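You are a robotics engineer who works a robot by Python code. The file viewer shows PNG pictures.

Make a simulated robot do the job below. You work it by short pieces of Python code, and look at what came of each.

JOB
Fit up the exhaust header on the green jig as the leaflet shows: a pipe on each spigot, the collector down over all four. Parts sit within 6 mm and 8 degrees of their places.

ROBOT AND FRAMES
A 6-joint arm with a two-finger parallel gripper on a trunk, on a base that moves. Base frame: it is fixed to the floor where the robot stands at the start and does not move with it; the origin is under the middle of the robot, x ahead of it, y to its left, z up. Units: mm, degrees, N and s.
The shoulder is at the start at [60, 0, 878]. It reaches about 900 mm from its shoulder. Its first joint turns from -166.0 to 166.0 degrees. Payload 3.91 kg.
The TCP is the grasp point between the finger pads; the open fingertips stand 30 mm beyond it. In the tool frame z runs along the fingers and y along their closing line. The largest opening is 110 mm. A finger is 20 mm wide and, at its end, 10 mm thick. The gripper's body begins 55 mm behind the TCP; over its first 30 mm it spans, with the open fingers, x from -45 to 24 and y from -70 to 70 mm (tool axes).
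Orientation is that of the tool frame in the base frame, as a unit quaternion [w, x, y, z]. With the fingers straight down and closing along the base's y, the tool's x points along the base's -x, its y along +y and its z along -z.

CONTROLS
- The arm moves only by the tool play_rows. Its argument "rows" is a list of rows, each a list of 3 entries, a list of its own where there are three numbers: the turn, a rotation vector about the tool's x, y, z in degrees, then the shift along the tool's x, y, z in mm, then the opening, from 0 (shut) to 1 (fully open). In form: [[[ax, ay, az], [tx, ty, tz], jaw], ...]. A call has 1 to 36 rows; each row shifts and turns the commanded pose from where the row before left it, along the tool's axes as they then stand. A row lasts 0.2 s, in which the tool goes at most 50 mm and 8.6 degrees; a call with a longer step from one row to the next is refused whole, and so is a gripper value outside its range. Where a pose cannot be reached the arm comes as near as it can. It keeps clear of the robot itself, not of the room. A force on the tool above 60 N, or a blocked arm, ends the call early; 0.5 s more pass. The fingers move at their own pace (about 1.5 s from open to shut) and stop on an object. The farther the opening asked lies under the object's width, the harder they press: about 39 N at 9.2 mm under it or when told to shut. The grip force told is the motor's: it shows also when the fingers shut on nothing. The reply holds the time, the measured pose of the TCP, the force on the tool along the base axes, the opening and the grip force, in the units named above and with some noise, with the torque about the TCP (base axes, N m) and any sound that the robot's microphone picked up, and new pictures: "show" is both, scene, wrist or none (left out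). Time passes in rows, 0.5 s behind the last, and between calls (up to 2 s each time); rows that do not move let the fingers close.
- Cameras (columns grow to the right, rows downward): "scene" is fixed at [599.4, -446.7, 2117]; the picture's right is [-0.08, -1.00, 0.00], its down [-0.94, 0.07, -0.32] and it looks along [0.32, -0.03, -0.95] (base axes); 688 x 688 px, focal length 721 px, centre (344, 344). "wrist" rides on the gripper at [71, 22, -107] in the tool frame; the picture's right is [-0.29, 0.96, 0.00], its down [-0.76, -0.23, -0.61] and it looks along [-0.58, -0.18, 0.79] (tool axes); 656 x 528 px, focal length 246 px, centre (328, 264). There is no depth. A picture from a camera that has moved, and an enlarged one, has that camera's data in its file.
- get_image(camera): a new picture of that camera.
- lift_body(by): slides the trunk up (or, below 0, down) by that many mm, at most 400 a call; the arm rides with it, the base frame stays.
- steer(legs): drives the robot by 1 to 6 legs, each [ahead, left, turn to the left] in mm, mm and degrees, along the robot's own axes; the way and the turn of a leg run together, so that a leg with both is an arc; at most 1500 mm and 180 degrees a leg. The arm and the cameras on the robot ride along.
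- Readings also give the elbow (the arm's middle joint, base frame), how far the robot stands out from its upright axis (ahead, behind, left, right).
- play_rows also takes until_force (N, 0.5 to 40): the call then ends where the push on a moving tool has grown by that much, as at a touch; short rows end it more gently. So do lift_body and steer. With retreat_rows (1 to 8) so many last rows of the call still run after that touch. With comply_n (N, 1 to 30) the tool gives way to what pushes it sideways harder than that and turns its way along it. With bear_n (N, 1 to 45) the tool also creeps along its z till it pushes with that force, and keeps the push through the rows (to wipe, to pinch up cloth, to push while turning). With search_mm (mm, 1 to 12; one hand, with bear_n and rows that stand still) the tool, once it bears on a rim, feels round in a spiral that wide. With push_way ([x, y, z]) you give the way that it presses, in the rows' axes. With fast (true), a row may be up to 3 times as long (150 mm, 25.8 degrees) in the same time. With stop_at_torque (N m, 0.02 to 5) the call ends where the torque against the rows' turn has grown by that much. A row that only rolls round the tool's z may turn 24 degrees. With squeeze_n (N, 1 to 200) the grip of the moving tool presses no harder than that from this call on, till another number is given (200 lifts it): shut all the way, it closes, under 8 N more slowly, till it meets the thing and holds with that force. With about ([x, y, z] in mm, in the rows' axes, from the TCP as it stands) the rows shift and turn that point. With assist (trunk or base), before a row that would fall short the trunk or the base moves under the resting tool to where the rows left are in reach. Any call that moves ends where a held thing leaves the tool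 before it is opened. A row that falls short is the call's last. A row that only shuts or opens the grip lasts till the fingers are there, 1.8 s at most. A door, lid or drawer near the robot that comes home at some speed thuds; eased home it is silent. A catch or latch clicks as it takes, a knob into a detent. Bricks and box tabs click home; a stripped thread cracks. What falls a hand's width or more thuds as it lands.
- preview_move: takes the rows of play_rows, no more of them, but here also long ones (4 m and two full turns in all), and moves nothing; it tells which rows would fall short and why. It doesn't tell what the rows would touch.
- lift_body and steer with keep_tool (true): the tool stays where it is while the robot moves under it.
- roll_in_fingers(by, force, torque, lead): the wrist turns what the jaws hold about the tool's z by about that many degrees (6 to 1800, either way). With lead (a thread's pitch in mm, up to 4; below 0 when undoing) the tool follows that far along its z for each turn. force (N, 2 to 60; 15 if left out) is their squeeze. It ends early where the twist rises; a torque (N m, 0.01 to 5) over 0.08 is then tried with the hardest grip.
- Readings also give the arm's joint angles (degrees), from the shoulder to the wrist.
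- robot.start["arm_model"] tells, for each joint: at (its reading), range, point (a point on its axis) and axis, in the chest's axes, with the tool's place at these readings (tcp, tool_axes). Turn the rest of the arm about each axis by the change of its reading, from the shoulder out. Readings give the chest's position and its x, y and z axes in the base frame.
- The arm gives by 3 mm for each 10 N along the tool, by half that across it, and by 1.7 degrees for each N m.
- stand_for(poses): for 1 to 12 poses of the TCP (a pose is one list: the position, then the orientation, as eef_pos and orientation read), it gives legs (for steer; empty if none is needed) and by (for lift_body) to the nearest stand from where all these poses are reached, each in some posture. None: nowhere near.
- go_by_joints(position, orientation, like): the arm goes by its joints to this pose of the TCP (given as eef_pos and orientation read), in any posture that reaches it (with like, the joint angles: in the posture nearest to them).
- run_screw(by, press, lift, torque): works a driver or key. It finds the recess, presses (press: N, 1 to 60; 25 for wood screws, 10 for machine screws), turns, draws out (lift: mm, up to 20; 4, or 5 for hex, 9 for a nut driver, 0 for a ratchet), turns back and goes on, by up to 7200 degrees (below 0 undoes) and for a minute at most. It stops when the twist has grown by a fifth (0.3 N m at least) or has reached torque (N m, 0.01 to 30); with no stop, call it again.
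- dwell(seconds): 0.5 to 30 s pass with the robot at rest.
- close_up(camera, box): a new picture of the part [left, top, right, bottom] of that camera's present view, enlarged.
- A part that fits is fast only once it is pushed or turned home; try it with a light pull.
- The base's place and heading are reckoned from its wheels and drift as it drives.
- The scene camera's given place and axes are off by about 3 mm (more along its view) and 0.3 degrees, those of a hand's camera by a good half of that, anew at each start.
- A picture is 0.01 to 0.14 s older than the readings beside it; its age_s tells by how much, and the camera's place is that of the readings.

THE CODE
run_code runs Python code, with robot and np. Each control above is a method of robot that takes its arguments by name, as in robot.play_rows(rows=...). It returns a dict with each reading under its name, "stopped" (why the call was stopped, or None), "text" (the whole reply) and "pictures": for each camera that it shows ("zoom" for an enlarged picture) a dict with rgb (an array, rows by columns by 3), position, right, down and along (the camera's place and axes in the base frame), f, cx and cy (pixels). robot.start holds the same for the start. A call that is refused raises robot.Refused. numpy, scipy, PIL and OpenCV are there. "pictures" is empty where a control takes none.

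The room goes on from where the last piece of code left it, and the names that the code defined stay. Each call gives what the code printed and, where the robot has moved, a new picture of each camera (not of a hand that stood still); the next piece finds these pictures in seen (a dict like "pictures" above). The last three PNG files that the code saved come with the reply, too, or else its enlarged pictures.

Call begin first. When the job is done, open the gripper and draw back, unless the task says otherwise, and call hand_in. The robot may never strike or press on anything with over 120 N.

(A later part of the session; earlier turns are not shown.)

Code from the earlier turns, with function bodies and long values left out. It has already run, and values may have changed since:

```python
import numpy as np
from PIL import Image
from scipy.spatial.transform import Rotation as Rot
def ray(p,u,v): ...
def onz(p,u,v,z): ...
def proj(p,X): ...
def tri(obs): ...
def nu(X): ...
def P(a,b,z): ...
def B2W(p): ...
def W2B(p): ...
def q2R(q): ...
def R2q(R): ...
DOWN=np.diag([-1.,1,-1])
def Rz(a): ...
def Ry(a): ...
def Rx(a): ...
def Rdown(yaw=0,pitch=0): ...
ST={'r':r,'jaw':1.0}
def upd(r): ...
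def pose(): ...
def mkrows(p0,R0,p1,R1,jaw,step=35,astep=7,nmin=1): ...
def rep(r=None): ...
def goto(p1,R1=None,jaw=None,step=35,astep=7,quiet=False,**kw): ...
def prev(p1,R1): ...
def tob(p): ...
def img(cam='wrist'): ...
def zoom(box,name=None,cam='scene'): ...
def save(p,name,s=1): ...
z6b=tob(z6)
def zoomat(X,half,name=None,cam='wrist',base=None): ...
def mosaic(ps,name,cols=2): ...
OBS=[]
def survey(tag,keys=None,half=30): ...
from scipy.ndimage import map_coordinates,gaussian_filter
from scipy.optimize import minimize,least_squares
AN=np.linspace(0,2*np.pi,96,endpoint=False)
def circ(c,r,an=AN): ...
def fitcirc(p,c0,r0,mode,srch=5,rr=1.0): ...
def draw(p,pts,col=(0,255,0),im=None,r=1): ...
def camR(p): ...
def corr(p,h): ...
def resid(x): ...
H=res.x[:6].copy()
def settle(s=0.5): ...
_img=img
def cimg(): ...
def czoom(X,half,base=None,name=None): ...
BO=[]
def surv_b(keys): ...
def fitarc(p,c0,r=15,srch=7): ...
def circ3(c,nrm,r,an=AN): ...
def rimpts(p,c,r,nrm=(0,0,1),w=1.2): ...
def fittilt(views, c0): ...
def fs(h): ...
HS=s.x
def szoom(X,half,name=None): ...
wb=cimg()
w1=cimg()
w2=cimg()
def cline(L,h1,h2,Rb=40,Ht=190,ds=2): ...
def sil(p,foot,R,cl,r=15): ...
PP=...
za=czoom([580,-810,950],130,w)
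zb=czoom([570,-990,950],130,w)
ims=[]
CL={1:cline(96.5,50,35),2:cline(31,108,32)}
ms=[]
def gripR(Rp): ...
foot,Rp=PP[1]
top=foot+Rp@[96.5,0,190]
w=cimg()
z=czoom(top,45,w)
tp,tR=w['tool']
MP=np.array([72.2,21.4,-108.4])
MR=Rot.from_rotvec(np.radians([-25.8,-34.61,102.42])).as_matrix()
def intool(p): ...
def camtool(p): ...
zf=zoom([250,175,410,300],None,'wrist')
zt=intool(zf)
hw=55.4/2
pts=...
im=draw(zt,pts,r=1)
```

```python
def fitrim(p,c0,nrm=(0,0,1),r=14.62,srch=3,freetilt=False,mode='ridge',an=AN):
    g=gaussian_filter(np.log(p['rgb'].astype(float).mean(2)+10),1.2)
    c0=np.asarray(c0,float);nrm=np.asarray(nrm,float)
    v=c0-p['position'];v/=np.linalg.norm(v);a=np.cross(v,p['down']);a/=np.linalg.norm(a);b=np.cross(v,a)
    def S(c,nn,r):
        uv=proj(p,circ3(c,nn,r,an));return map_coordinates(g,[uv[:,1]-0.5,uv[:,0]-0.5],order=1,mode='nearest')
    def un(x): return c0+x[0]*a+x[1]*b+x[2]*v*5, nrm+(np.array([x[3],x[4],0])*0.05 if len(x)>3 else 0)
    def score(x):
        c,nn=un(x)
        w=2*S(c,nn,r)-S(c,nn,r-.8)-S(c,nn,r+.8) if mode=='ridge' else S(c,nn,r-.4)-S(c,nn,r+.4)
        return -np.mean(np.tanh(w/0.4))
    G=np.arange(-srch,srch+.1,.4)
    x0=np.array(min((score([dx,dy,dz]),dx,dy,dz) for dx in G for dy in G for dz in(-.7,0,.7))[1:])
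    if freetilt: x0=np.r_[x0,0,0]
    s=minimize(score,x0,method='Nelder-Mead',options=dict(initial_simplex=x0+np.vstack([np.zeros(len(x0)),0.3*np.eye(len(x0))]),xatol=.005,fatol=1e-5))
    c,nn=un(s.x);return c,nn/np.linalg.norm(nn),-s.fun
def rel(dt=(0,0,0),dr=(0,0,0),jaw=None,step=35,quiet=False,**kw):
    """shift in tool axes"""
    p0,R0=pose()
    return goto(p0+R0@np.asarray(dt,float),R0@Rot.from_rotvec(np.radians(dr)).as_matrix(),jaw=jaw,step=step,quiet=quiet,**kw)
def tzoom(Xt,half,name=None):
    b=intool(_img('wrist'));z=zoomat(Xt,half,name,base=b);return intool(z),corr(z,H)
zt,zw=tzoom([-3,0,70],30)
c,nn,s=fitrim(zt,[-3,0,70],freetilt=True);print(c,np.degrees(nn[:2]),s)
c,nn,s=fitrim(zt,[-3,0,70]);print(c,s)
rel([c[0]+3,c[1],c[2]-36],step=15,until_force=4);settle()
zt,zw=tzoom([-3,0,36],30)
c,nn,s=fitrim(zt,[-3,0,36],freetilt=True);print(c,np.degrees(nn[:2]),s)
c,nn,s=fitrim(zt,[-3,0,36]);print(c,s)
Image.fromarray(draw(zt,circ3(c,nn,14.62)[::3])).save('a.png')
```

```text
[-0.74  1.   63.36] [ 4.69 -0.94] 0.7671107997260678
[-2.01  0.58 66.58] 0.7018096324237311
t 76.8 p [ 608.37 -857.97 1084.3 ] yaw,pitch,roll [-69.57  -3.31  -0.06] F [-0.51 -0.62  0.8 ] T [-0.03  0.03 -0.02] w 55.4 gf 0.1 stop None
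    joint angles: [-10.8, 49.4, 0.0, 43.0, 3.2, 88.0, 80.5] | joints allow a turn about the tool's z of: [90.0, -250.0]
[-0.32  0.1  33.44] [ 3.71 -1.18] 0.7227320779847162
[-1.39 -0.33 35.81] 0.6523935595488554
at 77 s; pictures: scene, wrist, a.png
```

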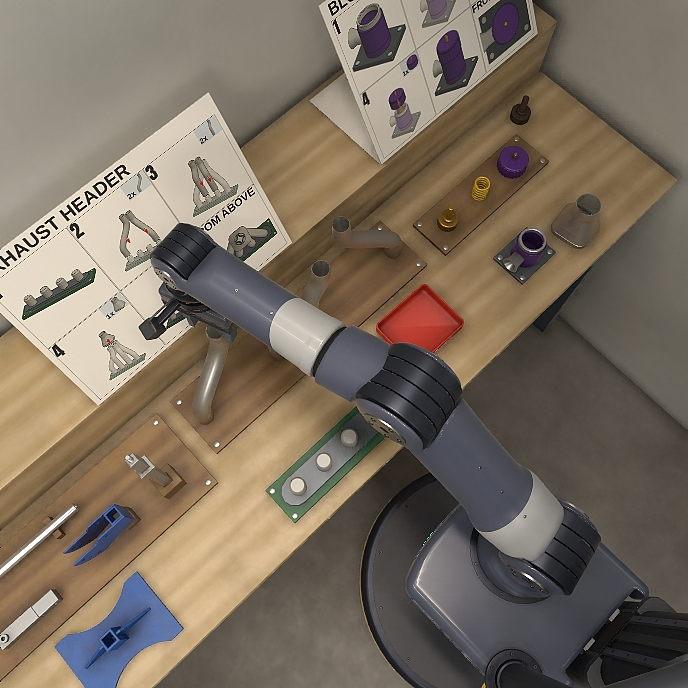

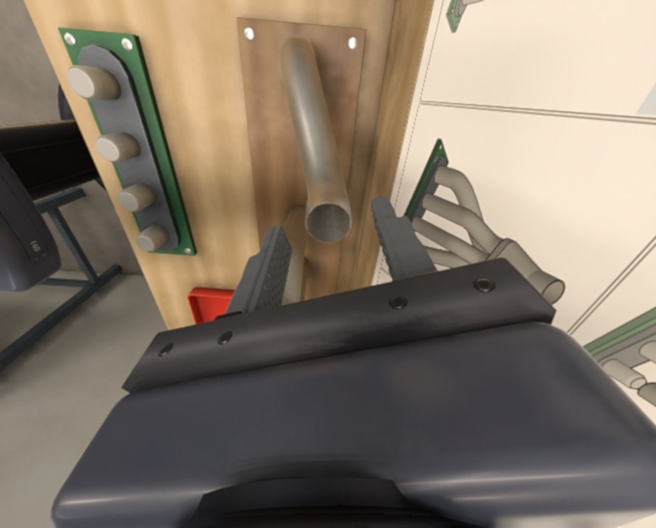

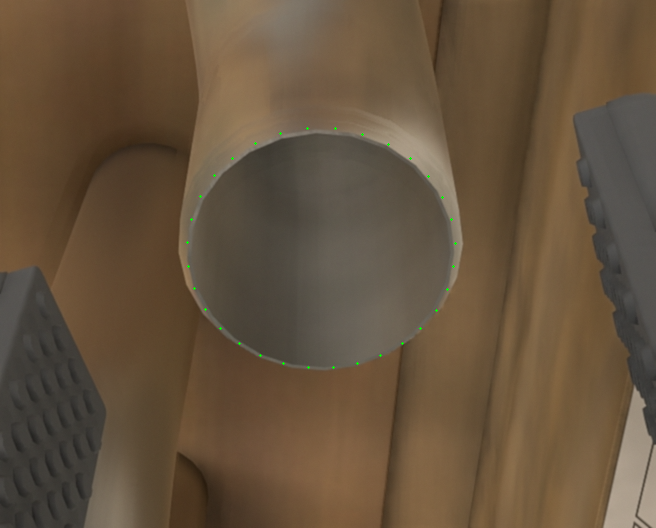

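```python
rel([0,-0.6,48],step=15,until_force=4);settle();rep()
pre=tzoom([-3,0,-10],40)[0]
def grip(j,**kw):
    ST['jaw']=j;r=upd(robot.play_rows(rows=[[[0,0,0],[0,0,0],j]]+[[[0,0,0],[0,0,0],j]]*3,**kw));rep(r);return r
grip(0.33)
grip(0.0)
post=tzoom([-3,0,-10],40)[0]
mosaic([pre,post],'a.png')
```

```text
t 79.6 p [ 605.18 -854.45 1037.  ] yaw,pitch,roll [-69.57  -3.2   -0.03] F [-0.1  -0.44  0.2 ] T [-0.01  0.02 -0.02] w 55.4 gf 0.0 stop None
    joint angles: [-11.1, 50.8, 0.0, 48.9, 3.3, 80.8, 80.4] | joints allow a turn about the tool's z of: [90.0, -250.0]
t 80.1 p [ 605.11 -854.53 1037.2 ] yaw,pitch,roll [-69.57  -3.31  -0.06] F [-0.15  0.13 -0.3 ] T [-0.04  0.03  0.01] w 55.4 gf 0.1 stop None
    mean force: [-0.61, 0.15, 0.07] | joint angles: [-11.1, 50.7, 0.0, 48.9, 3.3, 80.8, 80.4]
t 81.3 p [ 604.55 -854.58 1037.2 ] yaw,pitch,roll [-69.57  -3.28  -0.17] F [-0.44 -0.54 -0.1 ] T [-0.01 -0.01  0.02] w 36.1 gf 0.1 stop None
    mean force: [0.1, 0.01, -0.19] | joint angles: [-11.1, 50.7, 0.0, 49.0, 3.3, 80.9, 80.4] | joints allow a turn about the tool's z of: [90.0, -250.0]
t 82.5 p [ 604.97 -854.54 1037.4 ] yaw,pitch,roll [-69.57  -3.28  -0.17] F [ 0.01 -0.14  0.5 ] T [0.02 0.05 0.  ] w 31.6 gf 39.1 stop None
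    mean force: [-0.16, 0.07, 0.4] | joint angles: [-11.1, 50.8, 0.0, 48.7, 3.2, 81.1, 80.4] | joints allow a turn about the tool's z of: [90.0, -250.0]
at 83 s; pictures: scene, wrist, a.png
```

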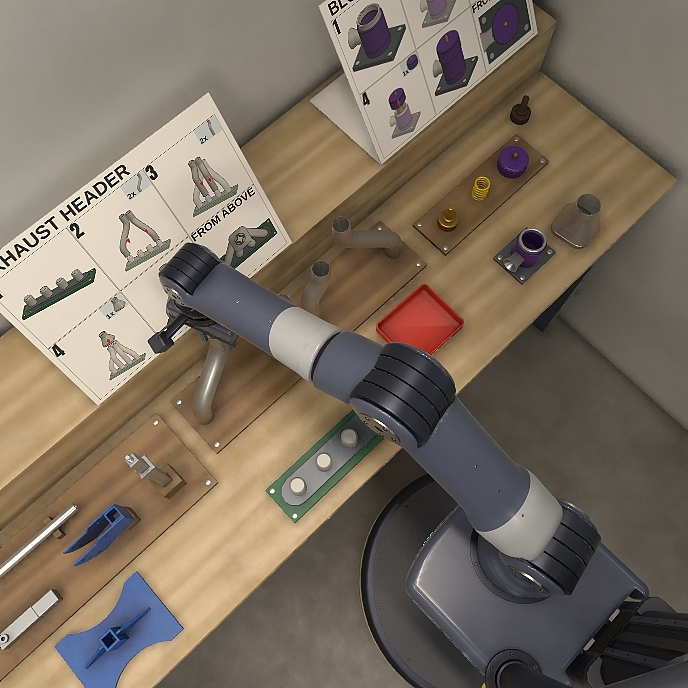

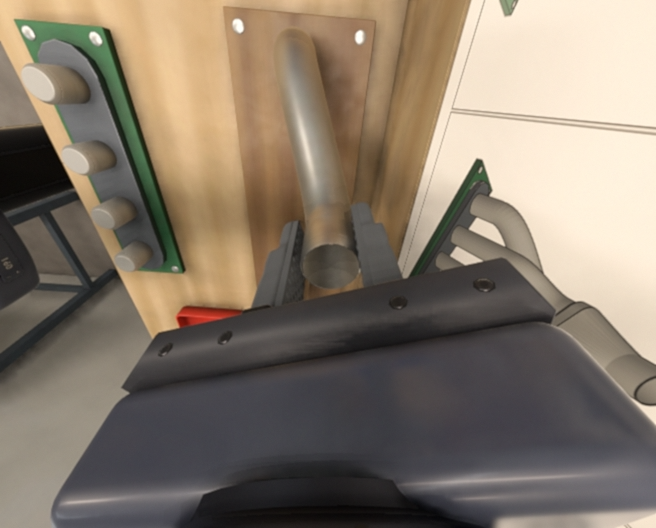

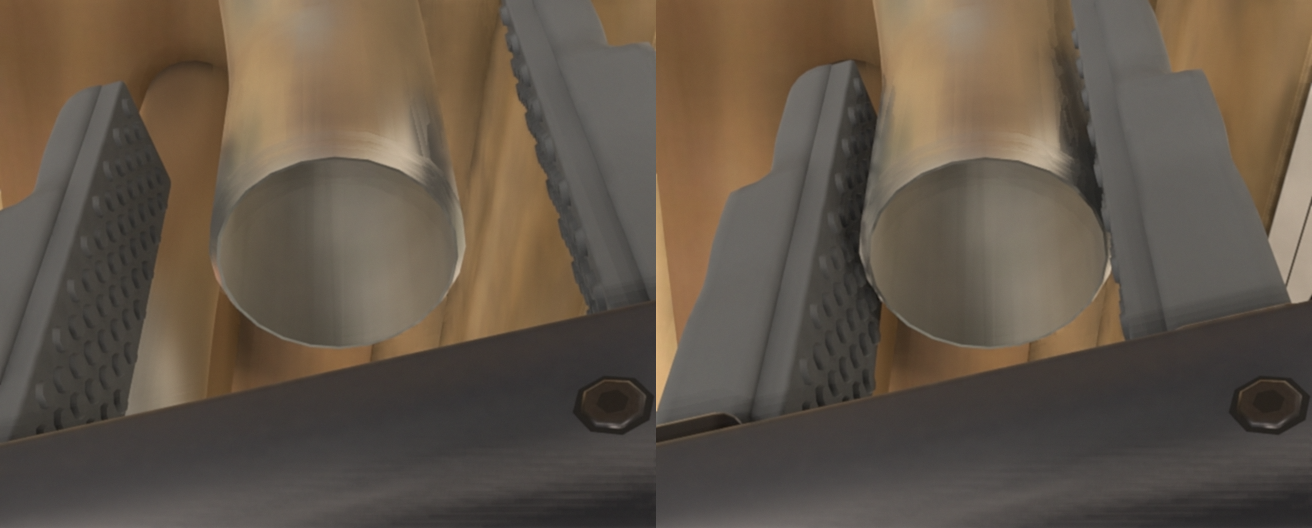

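```python
def avgpose():
    w=cimg();p1,R1=camtool(w);p2,R2=pose()
    return (p1+p2)/2,R1@Rot.from_rotvec(Rot.from_matrix(R1.T@R2).as_rotvec()/2).as_matrix()
settle();pg,Rg=avgpose();print(pg)
INH={}
INH[1]=(Rg.T@(PP[1][0]-pg),Rg.T@PP[1][1]);print(INH[1][0],np.degrees(Rot.from_matrix(INH[1][1]@DOWN).as_rotvec()))
ref1=tzoom([70,0,130],60)[0]
rel([0,0,-15],step=3,until_force=8)
rel([0,0,-45],step=5,until_force=8)
settle(1.0);rep()
n1=tzoom([70,0,130],60)[0]
zs=szoom(PP[1][0]+[0,0,50],60)
ims=[]
for z in (ref1,n1): ims.append(dict(rgb=draw(z,sil(z,*INH[1],CL[1],16)[::2])))
p,R=avgpose();ims.append(dict(rgb=draw(zs,sil(zs,p+R@INH[1][0],R@INH[1][1],CL[1],16)[::2])))
mosaic(ims,'a.png',3)
```

```text
[ 605.4  -854.54 1037.31]
[ 92.51  -0.46 182.18] [-0.14 -0.42 -0.14]
t 84.6 p [ 606.74 -855.86 1053.7 ] yaw,pitch,roll [-69.47  -3.14  -0.25] F [-0.72 -0.57 -2.7 ] T [-0.08 -0.01  0.01] w 31.6 gf 38.9 stop None
    joint angles: [-11.1, 50.3, 0.0, 47.0, 3.1, 83.4, 80.6] | joints allow a turn about the tool's z of: [90.0, -250.0]
t 87.0 p [ 606.18 -856.69 1098.2 ] yaw,pitch,roll [-69.57  -2.98   0.03] F [ 0.1   0.44 -2.  ] T [-0.11  0.   -0.01] w 31.6 gf 38.8 stop None
    joint angles: [-10.9, 48.8, 0.0, 41.8, 3.0, 89.9, 80.8] | joints allow a turn about the tool's z of: [90.0, -250.0]
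t 88.0 p [ 605.57 -856.97 1097.4 ] yaw,pitch,roll [-69.57  -2.98   0.03] F [-1.83 -0.18 -1.5 ] T [-0.09 -0.03 -0.01] w 31.6 gf 38.5 stop None
    mean force: [-0.03, 0.03, -2.5] | joint angles: [-10.9, 48.8, 0.0, 41.9, 3.0, 89.9, 80.7]
at 88 s; pictures: scene, wrist
```

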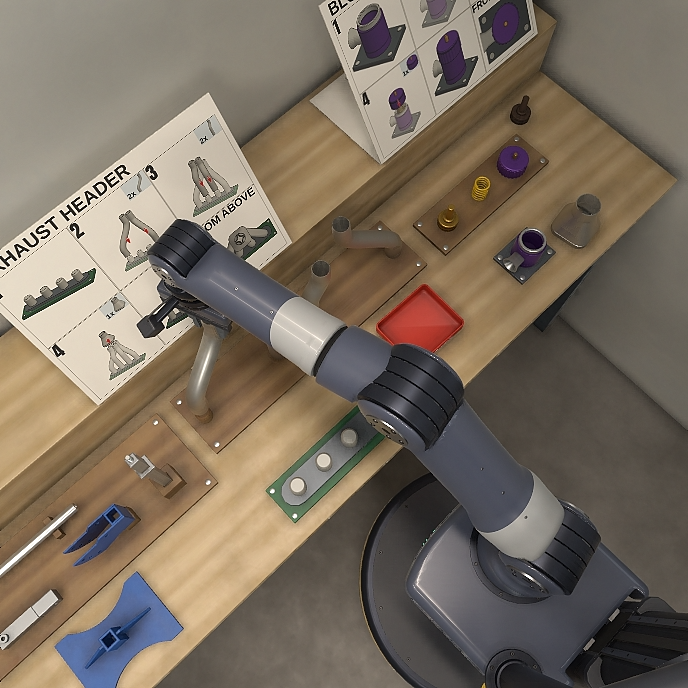

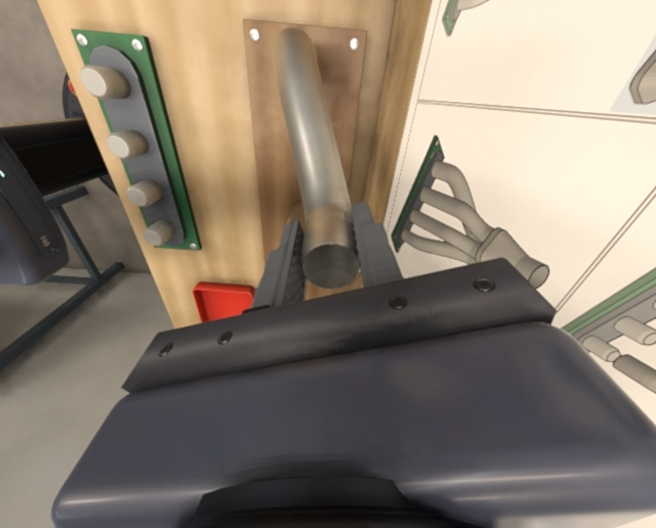

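View /workdir/runs/start0/a.png

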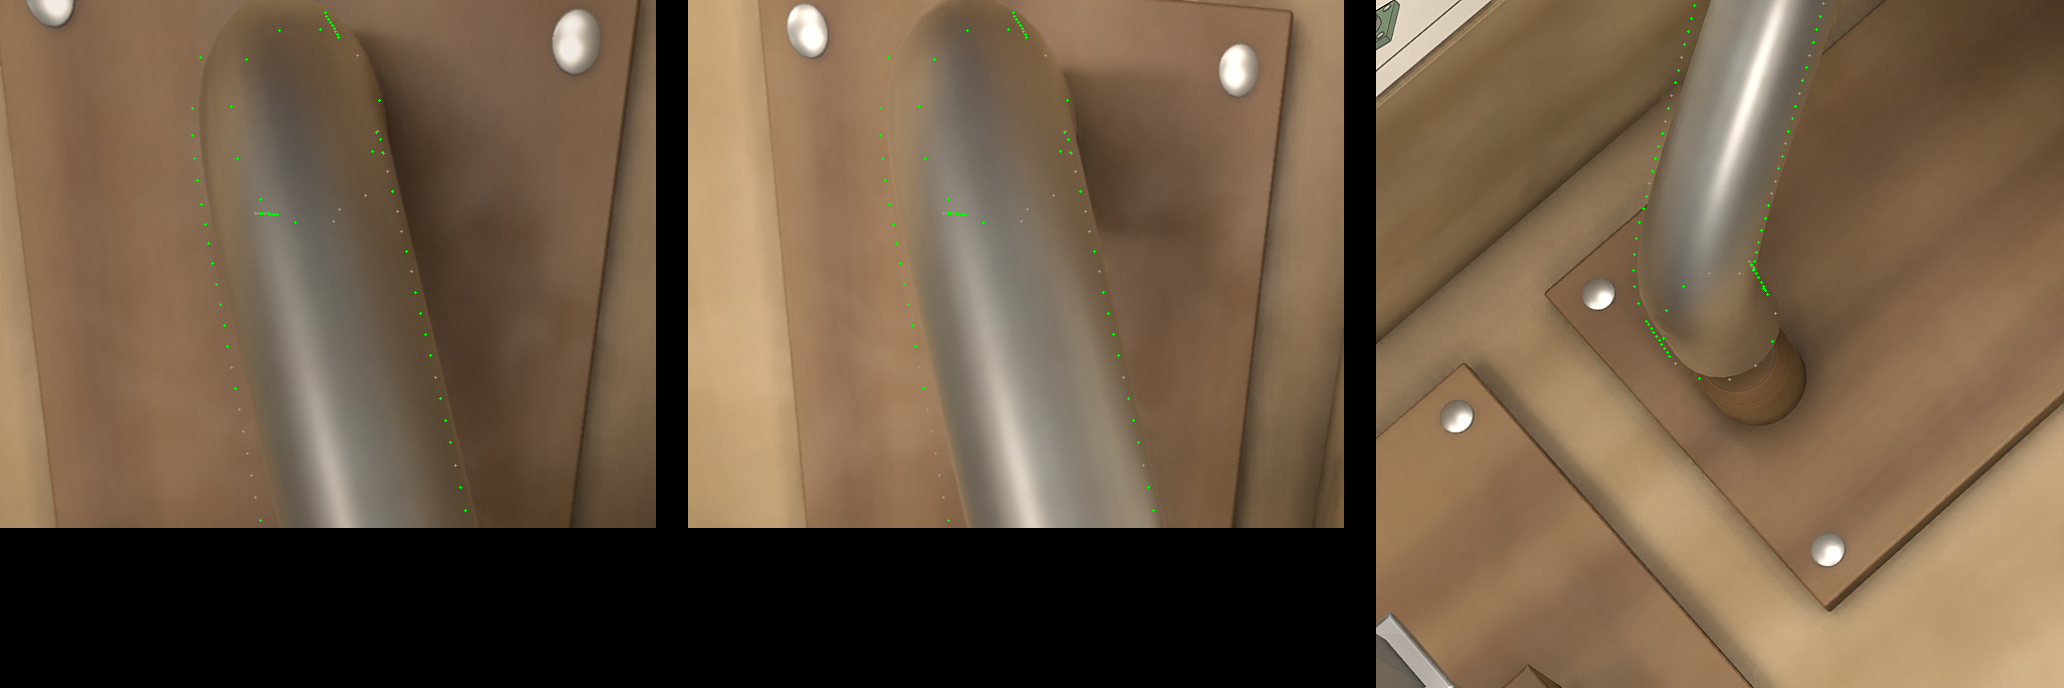

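```python
INH[1]=(INH[1][0]+[0,0.7,0],INH[1][1])
def tool_for(k,foot,Rp):
    R=Rp@INH[k][1].T;return np.asarray(foot,float)-R@INH[k][0],R
def held(k):
    p,R=avgpose();return p+R@INH[k][0],R@INH[k][1]
def ypr(Rp): return Rot.from_matrix(Rp).as_euler('ZYX',degrees=True)
def fine(p1,R1,n=2,tol=0.5,**kw):
    """correct by the averaged pose"""
    for i in range(n):
        settle();p,R=avgpose();e=p1-p;er=Rot.from_matrix(R.T@R1).as_rotvec()
        if np.linalg.norm(e)<tol and np.degrees(np.linalg.norm(er))<0.12: break
        upd(robot.play_rows(rows=[[np.degrees(er).tolist(),(R.T@e).tolist(),ST['jaw']]],**kw))
    settle();p,R=avgpose();print('fine err',p-p1,np.degrees(Rot.from_matrix(R@R1.T).as_rotvec()))
SP={1:np.array([358.7,-793.7,904.]),2:np.array([358.5,-853.6,904.]),3:np.array([358.2,-913.5,904.]),4:np.array([357.9,-973.3,904.])}
goto(*tool_for(1,[540,-765,945],Rz(-69)),step=15)
goto(*tool_for(1,SP[1]+[0,0,35],Rz(-48.8)),step=20,astep=3)
tg=tool_for(1,SP[1]+[0,0,8],Rz(-48.8));goto(*tg,step=8,until_force=4);fine(*tg)
f,Rp=held(1);print(f,ypr(Rp))
zs=szoom(SP[1],50);zw=czoom(SP[1],45)
def ov(z,k,f,Rp,sp=None):
    im=draw(z,sil(z,f,Rp,CL[k],15)[::2])
    if sp is not None:
        draw(z,circ(sp+[0,0,-33],14.1)[::4],(255,0,0),im);draw(z,circ(sp,11.4)[::4],(255,255,0),im)
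    return dict(rgb=im)
mosaic([ov(zs,1,f,Rp,SP[1]),ov(zw,1,f,Rp,SP[1])],'a.png')
```

```text
t 89.1 p [ 574.06 -853.15 1127.6 ] yaw,pitch,roll [-68.85  -0.69  -0.06] F [ 0.32 -0.39 -1.7 ] T [-0.1  -0.05 -0.03] w 31.6 gf 38.7 stop None
    joint angles: [-12.8, 42.2, 0.0, 48.1, 0.6, 89.8, 82.2] | joints allow a turn about the tool's z of: [90.0, -250.0]
t 91.1 p [ 419.23 -863.27 1121.6 ] yaw,pitch,roll [-49.28  -0.32  -0.26] F [ 0.38  0.46 -2.2 ] T [-0.06 -0.08  0.  ] w 31.6 gf 38.9 stop None
    joint angles: [-16.6, 18.4, 0.0, 84.2, 0.2, 77.6, 66.3] | joints allow a turn about the tool's z of: [100.0, -230.0]
t 92.7 p [ 421.32 -864.2  1093.3 ] yaw,pitch,roll [-48.94  -0.66  -0.4 ] F [-0.02 -0.5  -1.9 ] T [-0.09 -0.06  0.03] w 31.6 gf 38.6 stop None
    joint angles: [-16.3, 20.3, 0.0, 87.1, 0.5, 73.1, 65.4] | joints allow a turn about the tool's z of: [100.0, -230.0]
fine err [-0.58 -0.49 -0.25] [-0.09 -0.27  0.01]
[ 358.98 -794.5   911.34] [-48.79  -0.25   0.14]
at 95 s; pictures: scene, wrist, a.png
```

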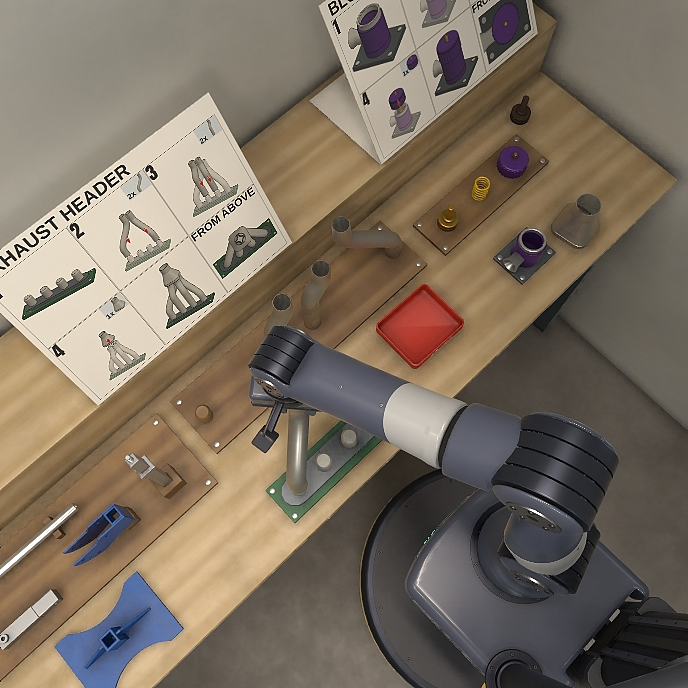

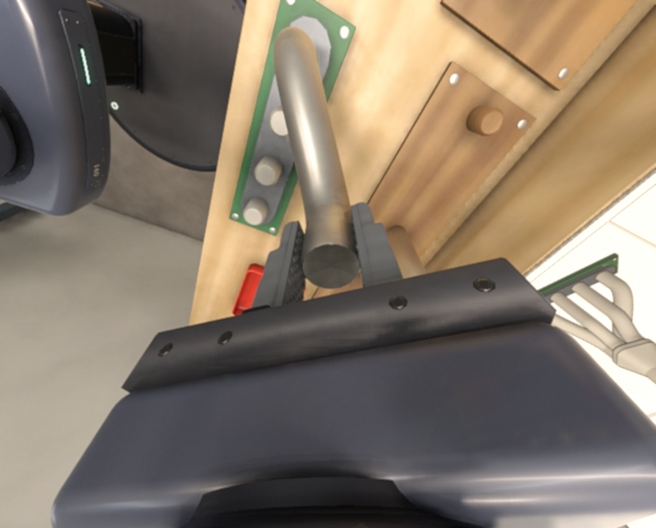

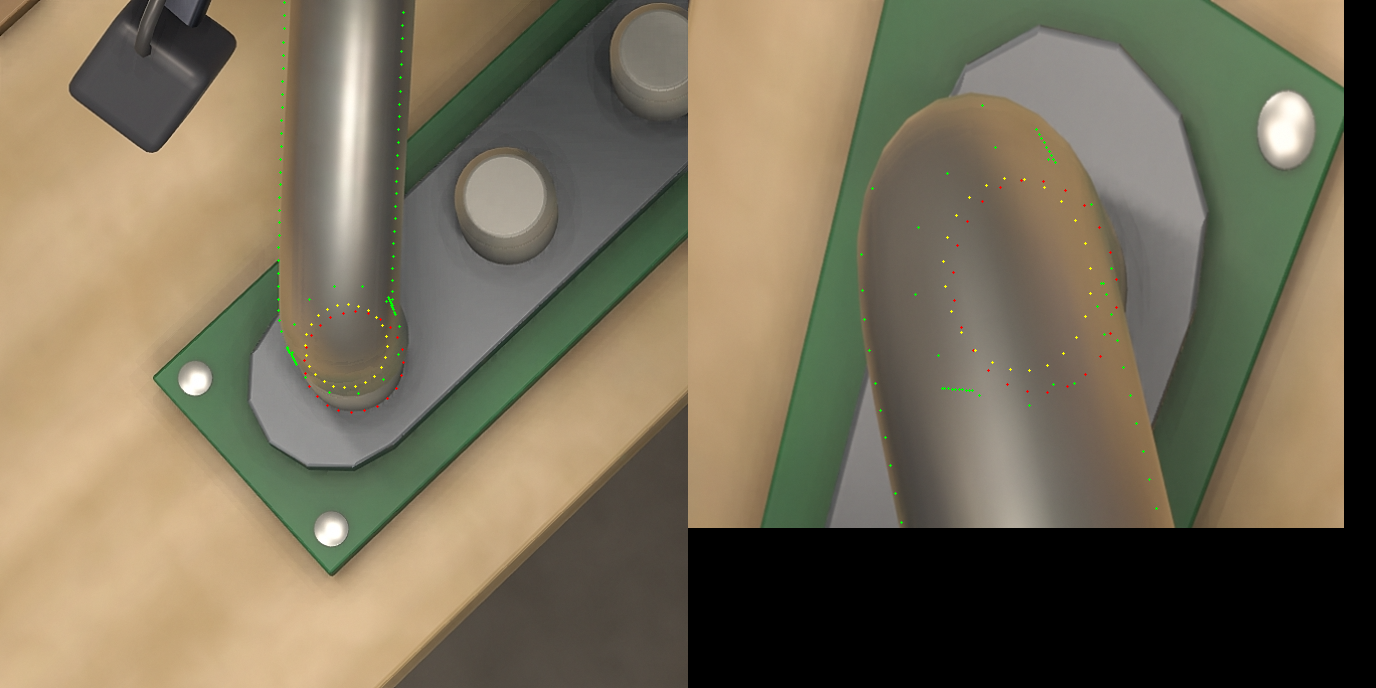

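```python
def crop(z,X,half,s=4):
    c=proj(z,X);hp=int(half*z['f']/((np.asarray(X)-z['position'])@z['along']))
    l,t=int(c[0])-hp,int(c[1])-hp
    rgb=np.array(Image.fromarray(z['rgb']).crop((l,t,l+2*hp,t+2*hp)).resize((2*hp*s,2*hp*s),Image.BICUBIC))
    q=dict(z);q['rgb']=rgb;q['f']=z['f']*s;q['cx']=(z['cx']-l)*s;q['cy']=(z['cy']-t)*s;return q
q=crop(zs,SP[1],28,4)
im=draw(q,circ(f,15.5)[::2],r=2);draw(q,circ(SP[1]+[0,0,-33],14.1)[::2],(255,0,0),im,2)
mosaic([q,dict(rgb=im)],'a.png')
print(q['right'],q['down'],q['f']/1225)
```

```text
[-0.69 -0.72 -0.  ] [-0.68  0.66 -0.32] 14.21126530612245
at 95 s; pictures: a.png
```

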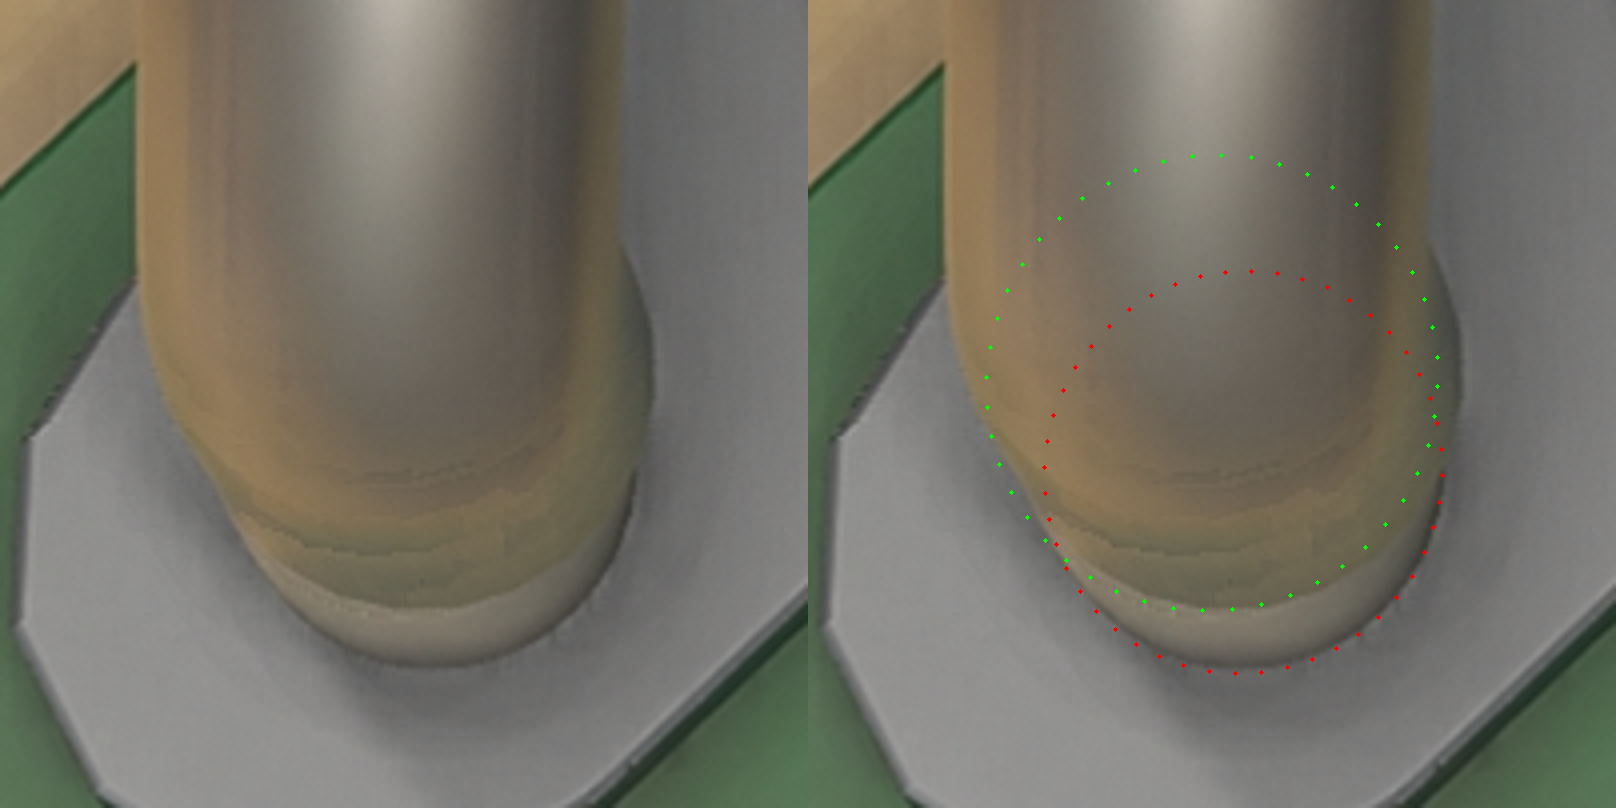

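```python
def shift(d,step=35,quiet=False,**kw):
    p0,R0=pose();return goto(p0+np.asarray(d,float),R0,step=step,quiet=quiet,**kw)
def mF(s=0.6):
    r=settle(s);return W2B(r['mean force'])
shift([0.3,1.8,0],quiet=True)
r=shift([0,0,-20],step=2,until_force=3);print(mF(),held(1)[0])
if not r['stopped']:
    r=shift([0,0,-24],step=2,until_force=3);print(mF(),held(1)[0])
f,Rp=held(1);zs=szoom(SP[1],50);zw=czoom(SP[1],45)
mosaic([zs,ov(zw,1,f,Rp,SP[1])],'a.png')
```

```text
t 98.4 p [ 418.32 -862.65 1073.2 ] yaw,pitch,roll [-48.94   0.11   0.01] F [-0.08  0.06 -3.2 ] T [-0.13 -0.13 -0.03] w 31.6 gf 38.2 stop None
    joint angles: [-16.8, 20.9, 0.0, 89.7, 0.0, 69.3, 66.2] | joints allow a turn about the tool's z of: [100.0, -230.0]
[ 0.47 -0.44 -2.72] [ 358.19 -792.24  890.37]
t 102.1 p [ 419.92 -863.7  1051.2 ] yaw,pitch,roll [-49.06  -0.22  -0.13] F [ 1.22 -1.51 -2.  ] T [-0.11 -0.13 -0.03] w 31.6 gf 39.6 stop stopped in row 12: the force on the tool changed by as much as was asked; the commanded pose now lies on the row's line, as far along as the tool got
    joint angles: [-16.6, 22.7, 0.0, 91.4, 0.2, 65.9, 65.9] | joints allow a turn about the tool's z of: [100.0, -230.0] | stopped in row 12: the force on the tool changed by as much as was asked; the commanded pose now lies on the row's line, as far along as the tool got
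[ 0.95 -0.75 -2.37] [ 358.93 -792.89  869.75]
at 103 s; pictures: scene, wrist, a.png
```

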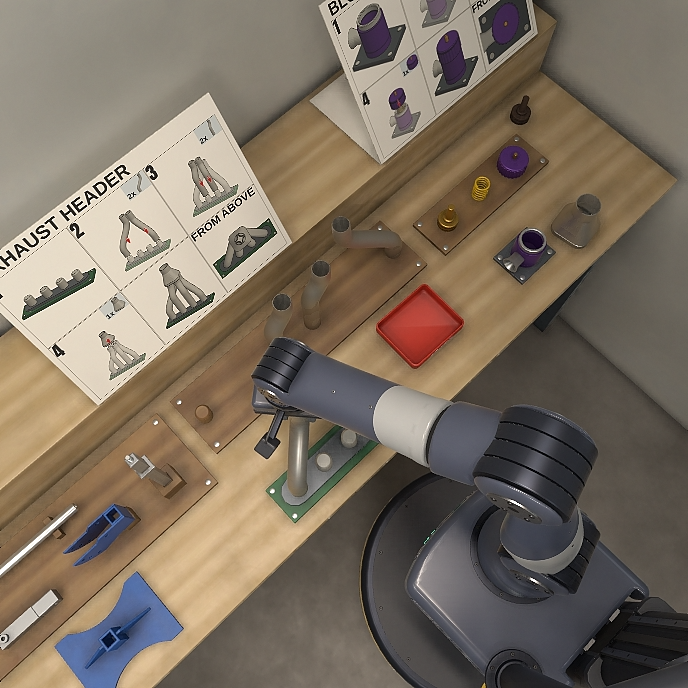

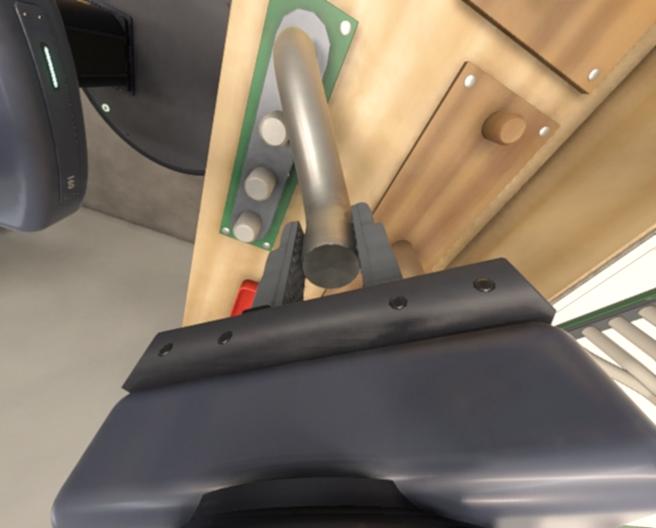

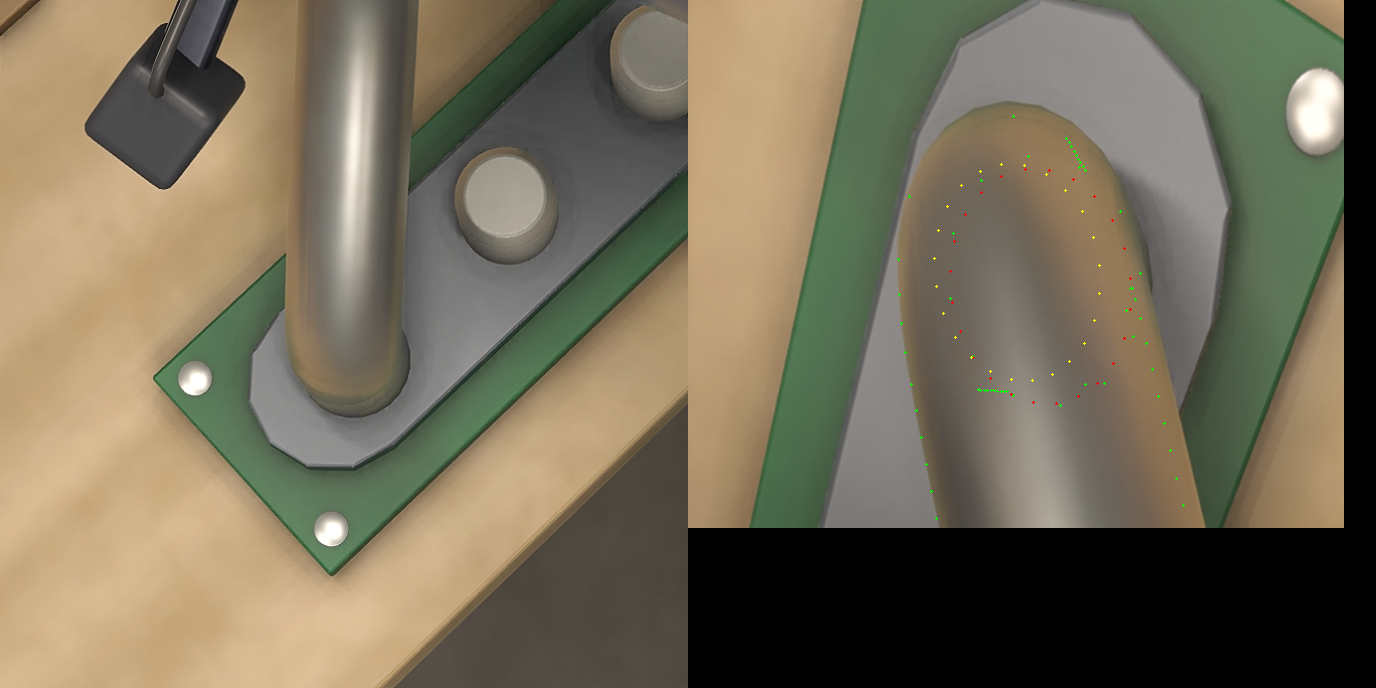

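```python
for i in range(5):
    r=shift([0,0,-1.0],step=0.5,quiet=True,until_force=5);F=mF();print(F,W2B(ST['r']['ft_torque']),held(1)[0],r['stopped'] is not None)
    if F[2]>0.5: break
rep()
```

```text
[ 1.6  -1.28 -1.21] [-0.15 -0.2   0.  ] [ 359.08 -792.77  869.78] False
[ 1.81 -2.28  0.59] [-0.08 -0.1   0.  ] [ 358.96 -792.9   869.7 ] False
t 105.1 p [ 419.87 -863.92 1051.1 ] yaw,pitch,roll [-48.94  -0.23  -0.02] F [ 2.18 -1.91  1.4 ] T [-0.08 -0.1   0.  ] w 31.6 gf 39.6 stop None
    mean force: [2.84, -0.62, 0.59] | joint angles: [-16.6, 22.7, 0.0, 91.5, 0.3, 65.9, 65.9]
at 105 s; pictures: scene, wrist
```

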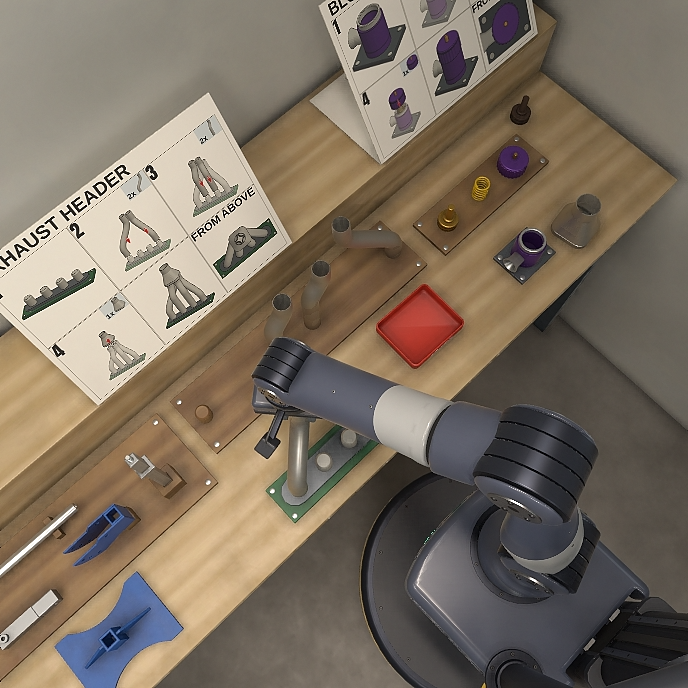

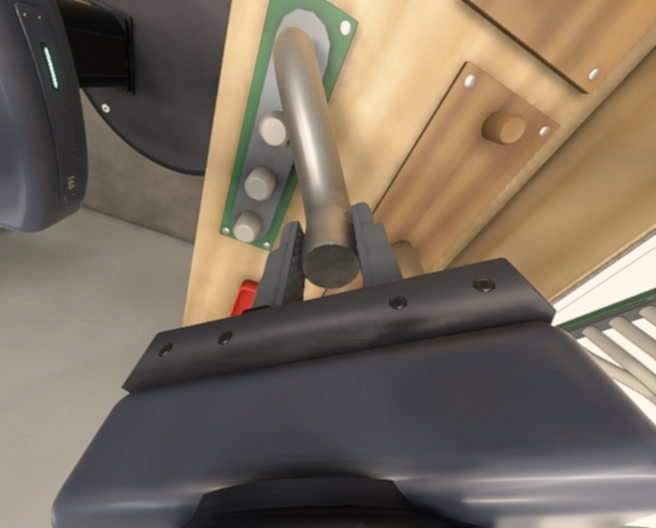

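```python
grip(0.33);grip(0.45)
shift([0,0,70],step=10,until_force=5);settle()
w=cimg();T1=SP[1]+Rz(-48.8)@[96.5,0,0]+[0,0,156]
zw=czoom(T1,35,w);c,nn,s=fitrim(zw,T1,srch=7);print(c,s,'nominal',T1)
zfl=czoom(SP[1]+[0,0,-34],50,w)
obs1=[(zw,*proj(zw,c))]
zI=corr([z for z in OBS if z['tag']=='I' and z['key']=='s1'][0],H)
print('flange corner',tri([(zI,712/2,91/2),(corr(z6b,HS),160,561)]),tri([(zI,835/2,166/2),(corr(z6b,HS),127,546)]))
mosaic([dict(rgb=draw(zw,circ3(c,nn,14.62)[::3])),zfl],'a.png')
```

```text
t 106.7 p [ 419.66 -864.01 1051.1 ] yaw,pitch,roll [-48.94  -0.33  -0.14] F [-0.16  0.91 -0.5 ] T [-0.02  0.    0.  ] w 36.6 gf 0.1 stop None
    mean force: [0.13, -0.16, -0.39] | joint angles: [-16.5, 22.8, 0.0, 91.4, 0.3, 66.0, 65.8] | joints allow a turn about the tool's z of: [100.0, -230.0]
t 107.9 p [ 419.52 -864.03 1051.6 ] yaw,pitch,roll [-48.94  -0.33  -0.14] F [ 0.12 -0.49 -0.5 ] T [-0.   -0.02  0.  ] w 49.4 gf 0.1 stop None
    mean force: [-0.08, 0.29, -0.15] | joint angles: [-16.6, 22.7, 0.0, 91.4, 0.3, 66.1, 65.8] | joints allow a turn about the tool's z of: [100.0, -230.0]
t 111.2 p [ 419.97 -862.06 1120.5 ] yaw,pitch,roll [-48.94  -0.33  -0.14] F [ 0.55  0.2  -0.7 ] T [ 0.01  0.   -0.01] w 49.4 gf 0.2 stop None
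    joint angles: [-16.7, 18.5, 0.0, 84.4, 0.3, 77.3, 66.0] | joints allow a turn about the tool's z of: [100.0, -230.0]
[ 424.15 -870.25 1059.56] 0.7019396264890453 nominal [ 422.26 -866.31 1060.  ]
flange corner (array([ 354.19, -760.41,  828.52]), [7.5, 7.5]) (array([ 365.3 , -761.29,  818.91]), [0.0, 0.0])
at 112 s; pictures: scene, wrist, a.png
```

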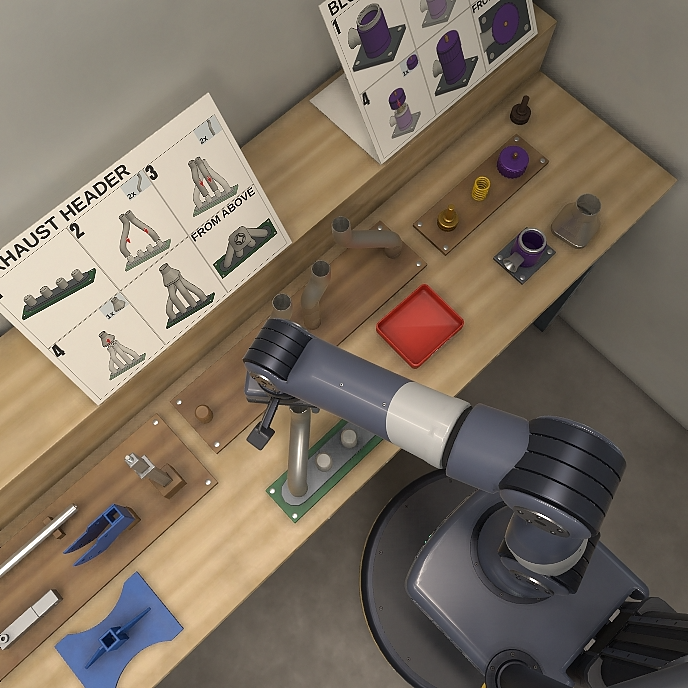

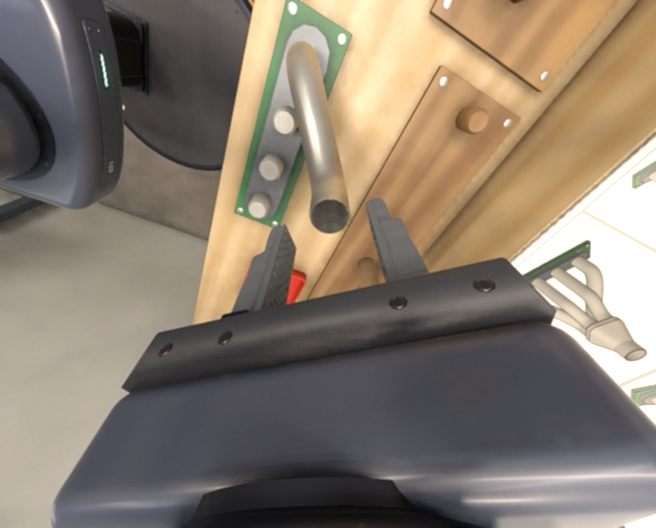

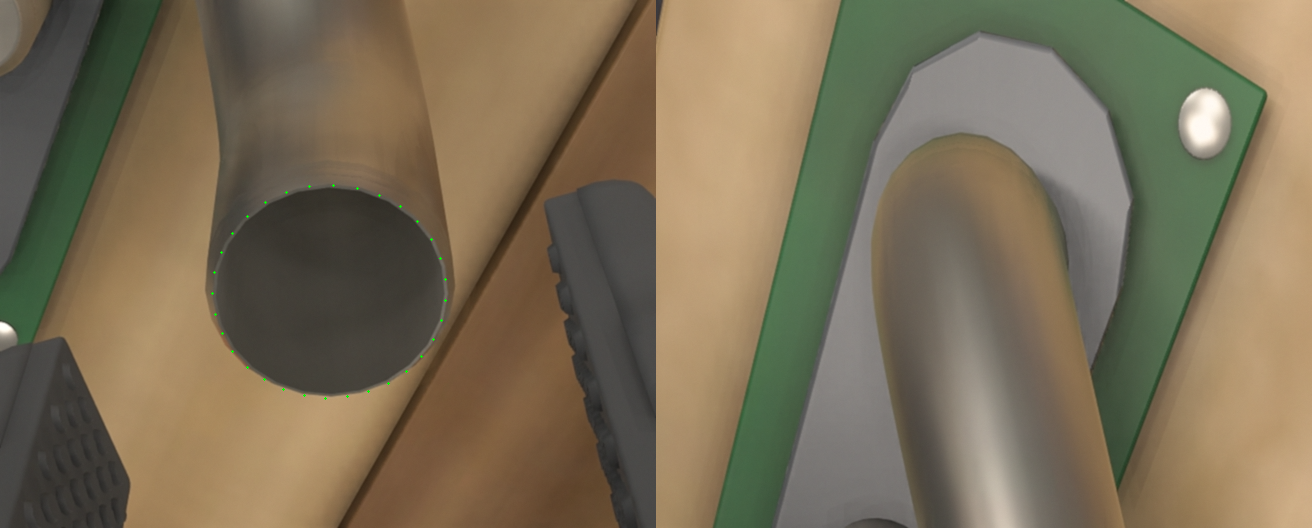

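```python
tipX=np.array([358.9,-762.5,870]);print(proj(zI,tipX)*2,proj(corr(z6b,HS),tipX),proj(zfl,tipX))
print('flange tip',tri([(zI,712/2,91/2),(zfl,325,32)]))
e=Rz(-46.6)@[1,0,0];tgt=SP[1]+e*100.8;tgt[2]=1058
print(tgt)
Rp=Rz(-46.6)@Ry(1.3)
goto(tgt+[0,0,45],gripR(Rp),jaw=0.45,step=10);fine(tgt+[0,0,45],gripR(Rp))
shift([0,0,-35],step=8,until_force=3)
grip(0.36);grip(0.28,squeeze_n=8)
grip(0.45,squeeze_n=200)
shift([0,0,60],step=10,until_force=5);settle()
w=cimg();zw=czoom(tgt,35,w);c,nn,s=fitrim(zw,tgt,srch=5);print(c,s)
```

```text
[598.13 111.18] [129.47 540.87] [391.36  60.89]
flange tip (array([ 343.46, -752.11,  799.56]), [7.7, 7.7])
[ 427.96 -866.94 1058.  ]
t 112.6 p [ 427.78 -867.04 1101.9 ] yaw,pitch,roll [-46.3   -1.14  -0.07] F [-0.26 -0.95  0.1 ] T [0.02 0.04 0.  ] w 49.4 gf 0.0 stop None
    joint angles: [-15.3, 20.4, 0.0, 85.1, 1.1, 75.0, 61.8] | joints allow a turn about the tool's z of: [110.0, -230.0]
fine err [-0.08  0.21  0.65] [-0.    0.11 -0.08]
t 116.8 p [ 428.98 -866.21 1067.1 ] yaw,pitch,roll [-46.64  -1.37  -0.09] F [ 0.3  -0.11  0.1 ] T [ 0.01 -0.01 -0.02] w 49.4 gf 0.0 stop None
    joint angles: [-15.2, 23.0, 0.0, 88.0, 1.3, 69.6, 61.8] | joints allow a turn about the tool's z of: [110.0, -230.0]
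t 118.0 p [ 429.24 -868.1  1068.2 ] yaw,pitch,roll [-46.64  -1.37  -0.09] F [ 0.06  0.86 -0.3 ] T [-0.   -0.02 -0.01] w 39.8 gf 0.9 stop None
    mean force: [-0.02, -0.09, 0.0] | joint angles: [-15.2, 23.0, 0.0, 88.0, 1.3, 69.8, 61.8] | joints allow a turn about the tool's z of: [110.0, -230.0]
t 119.6 p [ 429.22 -867.96 1067.8 ] yaw,pitch,roll [-46.64  -1.39   0.14] F [-0.51 -0.62  0.1 ] T [0.01 0.01 0.02] w 33.1 gf 0.3 stop None
    mean force: [-0.06, -0.32, -0.11] | joint angles: [-15.2, 22.9, 0.0, 88.2, 1.4, 69.4, 61.7] | joints allow a turn about the tool's z of: [110.0, -230.0]
t 120.8 p [ 429.08 -867.97 1068.3 ] yaw,pitch,roll [-46.64  -1.39   0.14] F [-0.91 -0.16 -0.1 ] T [0.   0.02 0.02] w 50.1 gf 0.2 stop None
    mean force: [0.02, 0.07, 0.07] | joint angles: [-15.2, 22.9, 0.0, 88.1, 1.4, 69.5, 61.8] | joints allow a turn about the tool's z of: [110.0, -230.0]
t 123.7 p [ 427.12 -867.53 1129.2 ] yaw,pitch,roll [-46.64  -1.39   0.14] F [-0.98  0.54  0.2 ] T [-0.02  0.   -0.01] w 50.1 gf 0.1 stop None
    joint angles: [-15.1, 19.2, 0.0, 82.0, 1.3, 79.3, 61.9] | joints allow a turn about the tool's z of: [110.0, -230.0]
[ 426.03 -866.67 1060.63] 0.5896716796638781
at 124 s; pictures: scene, wrist, 259_zoom.png
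```

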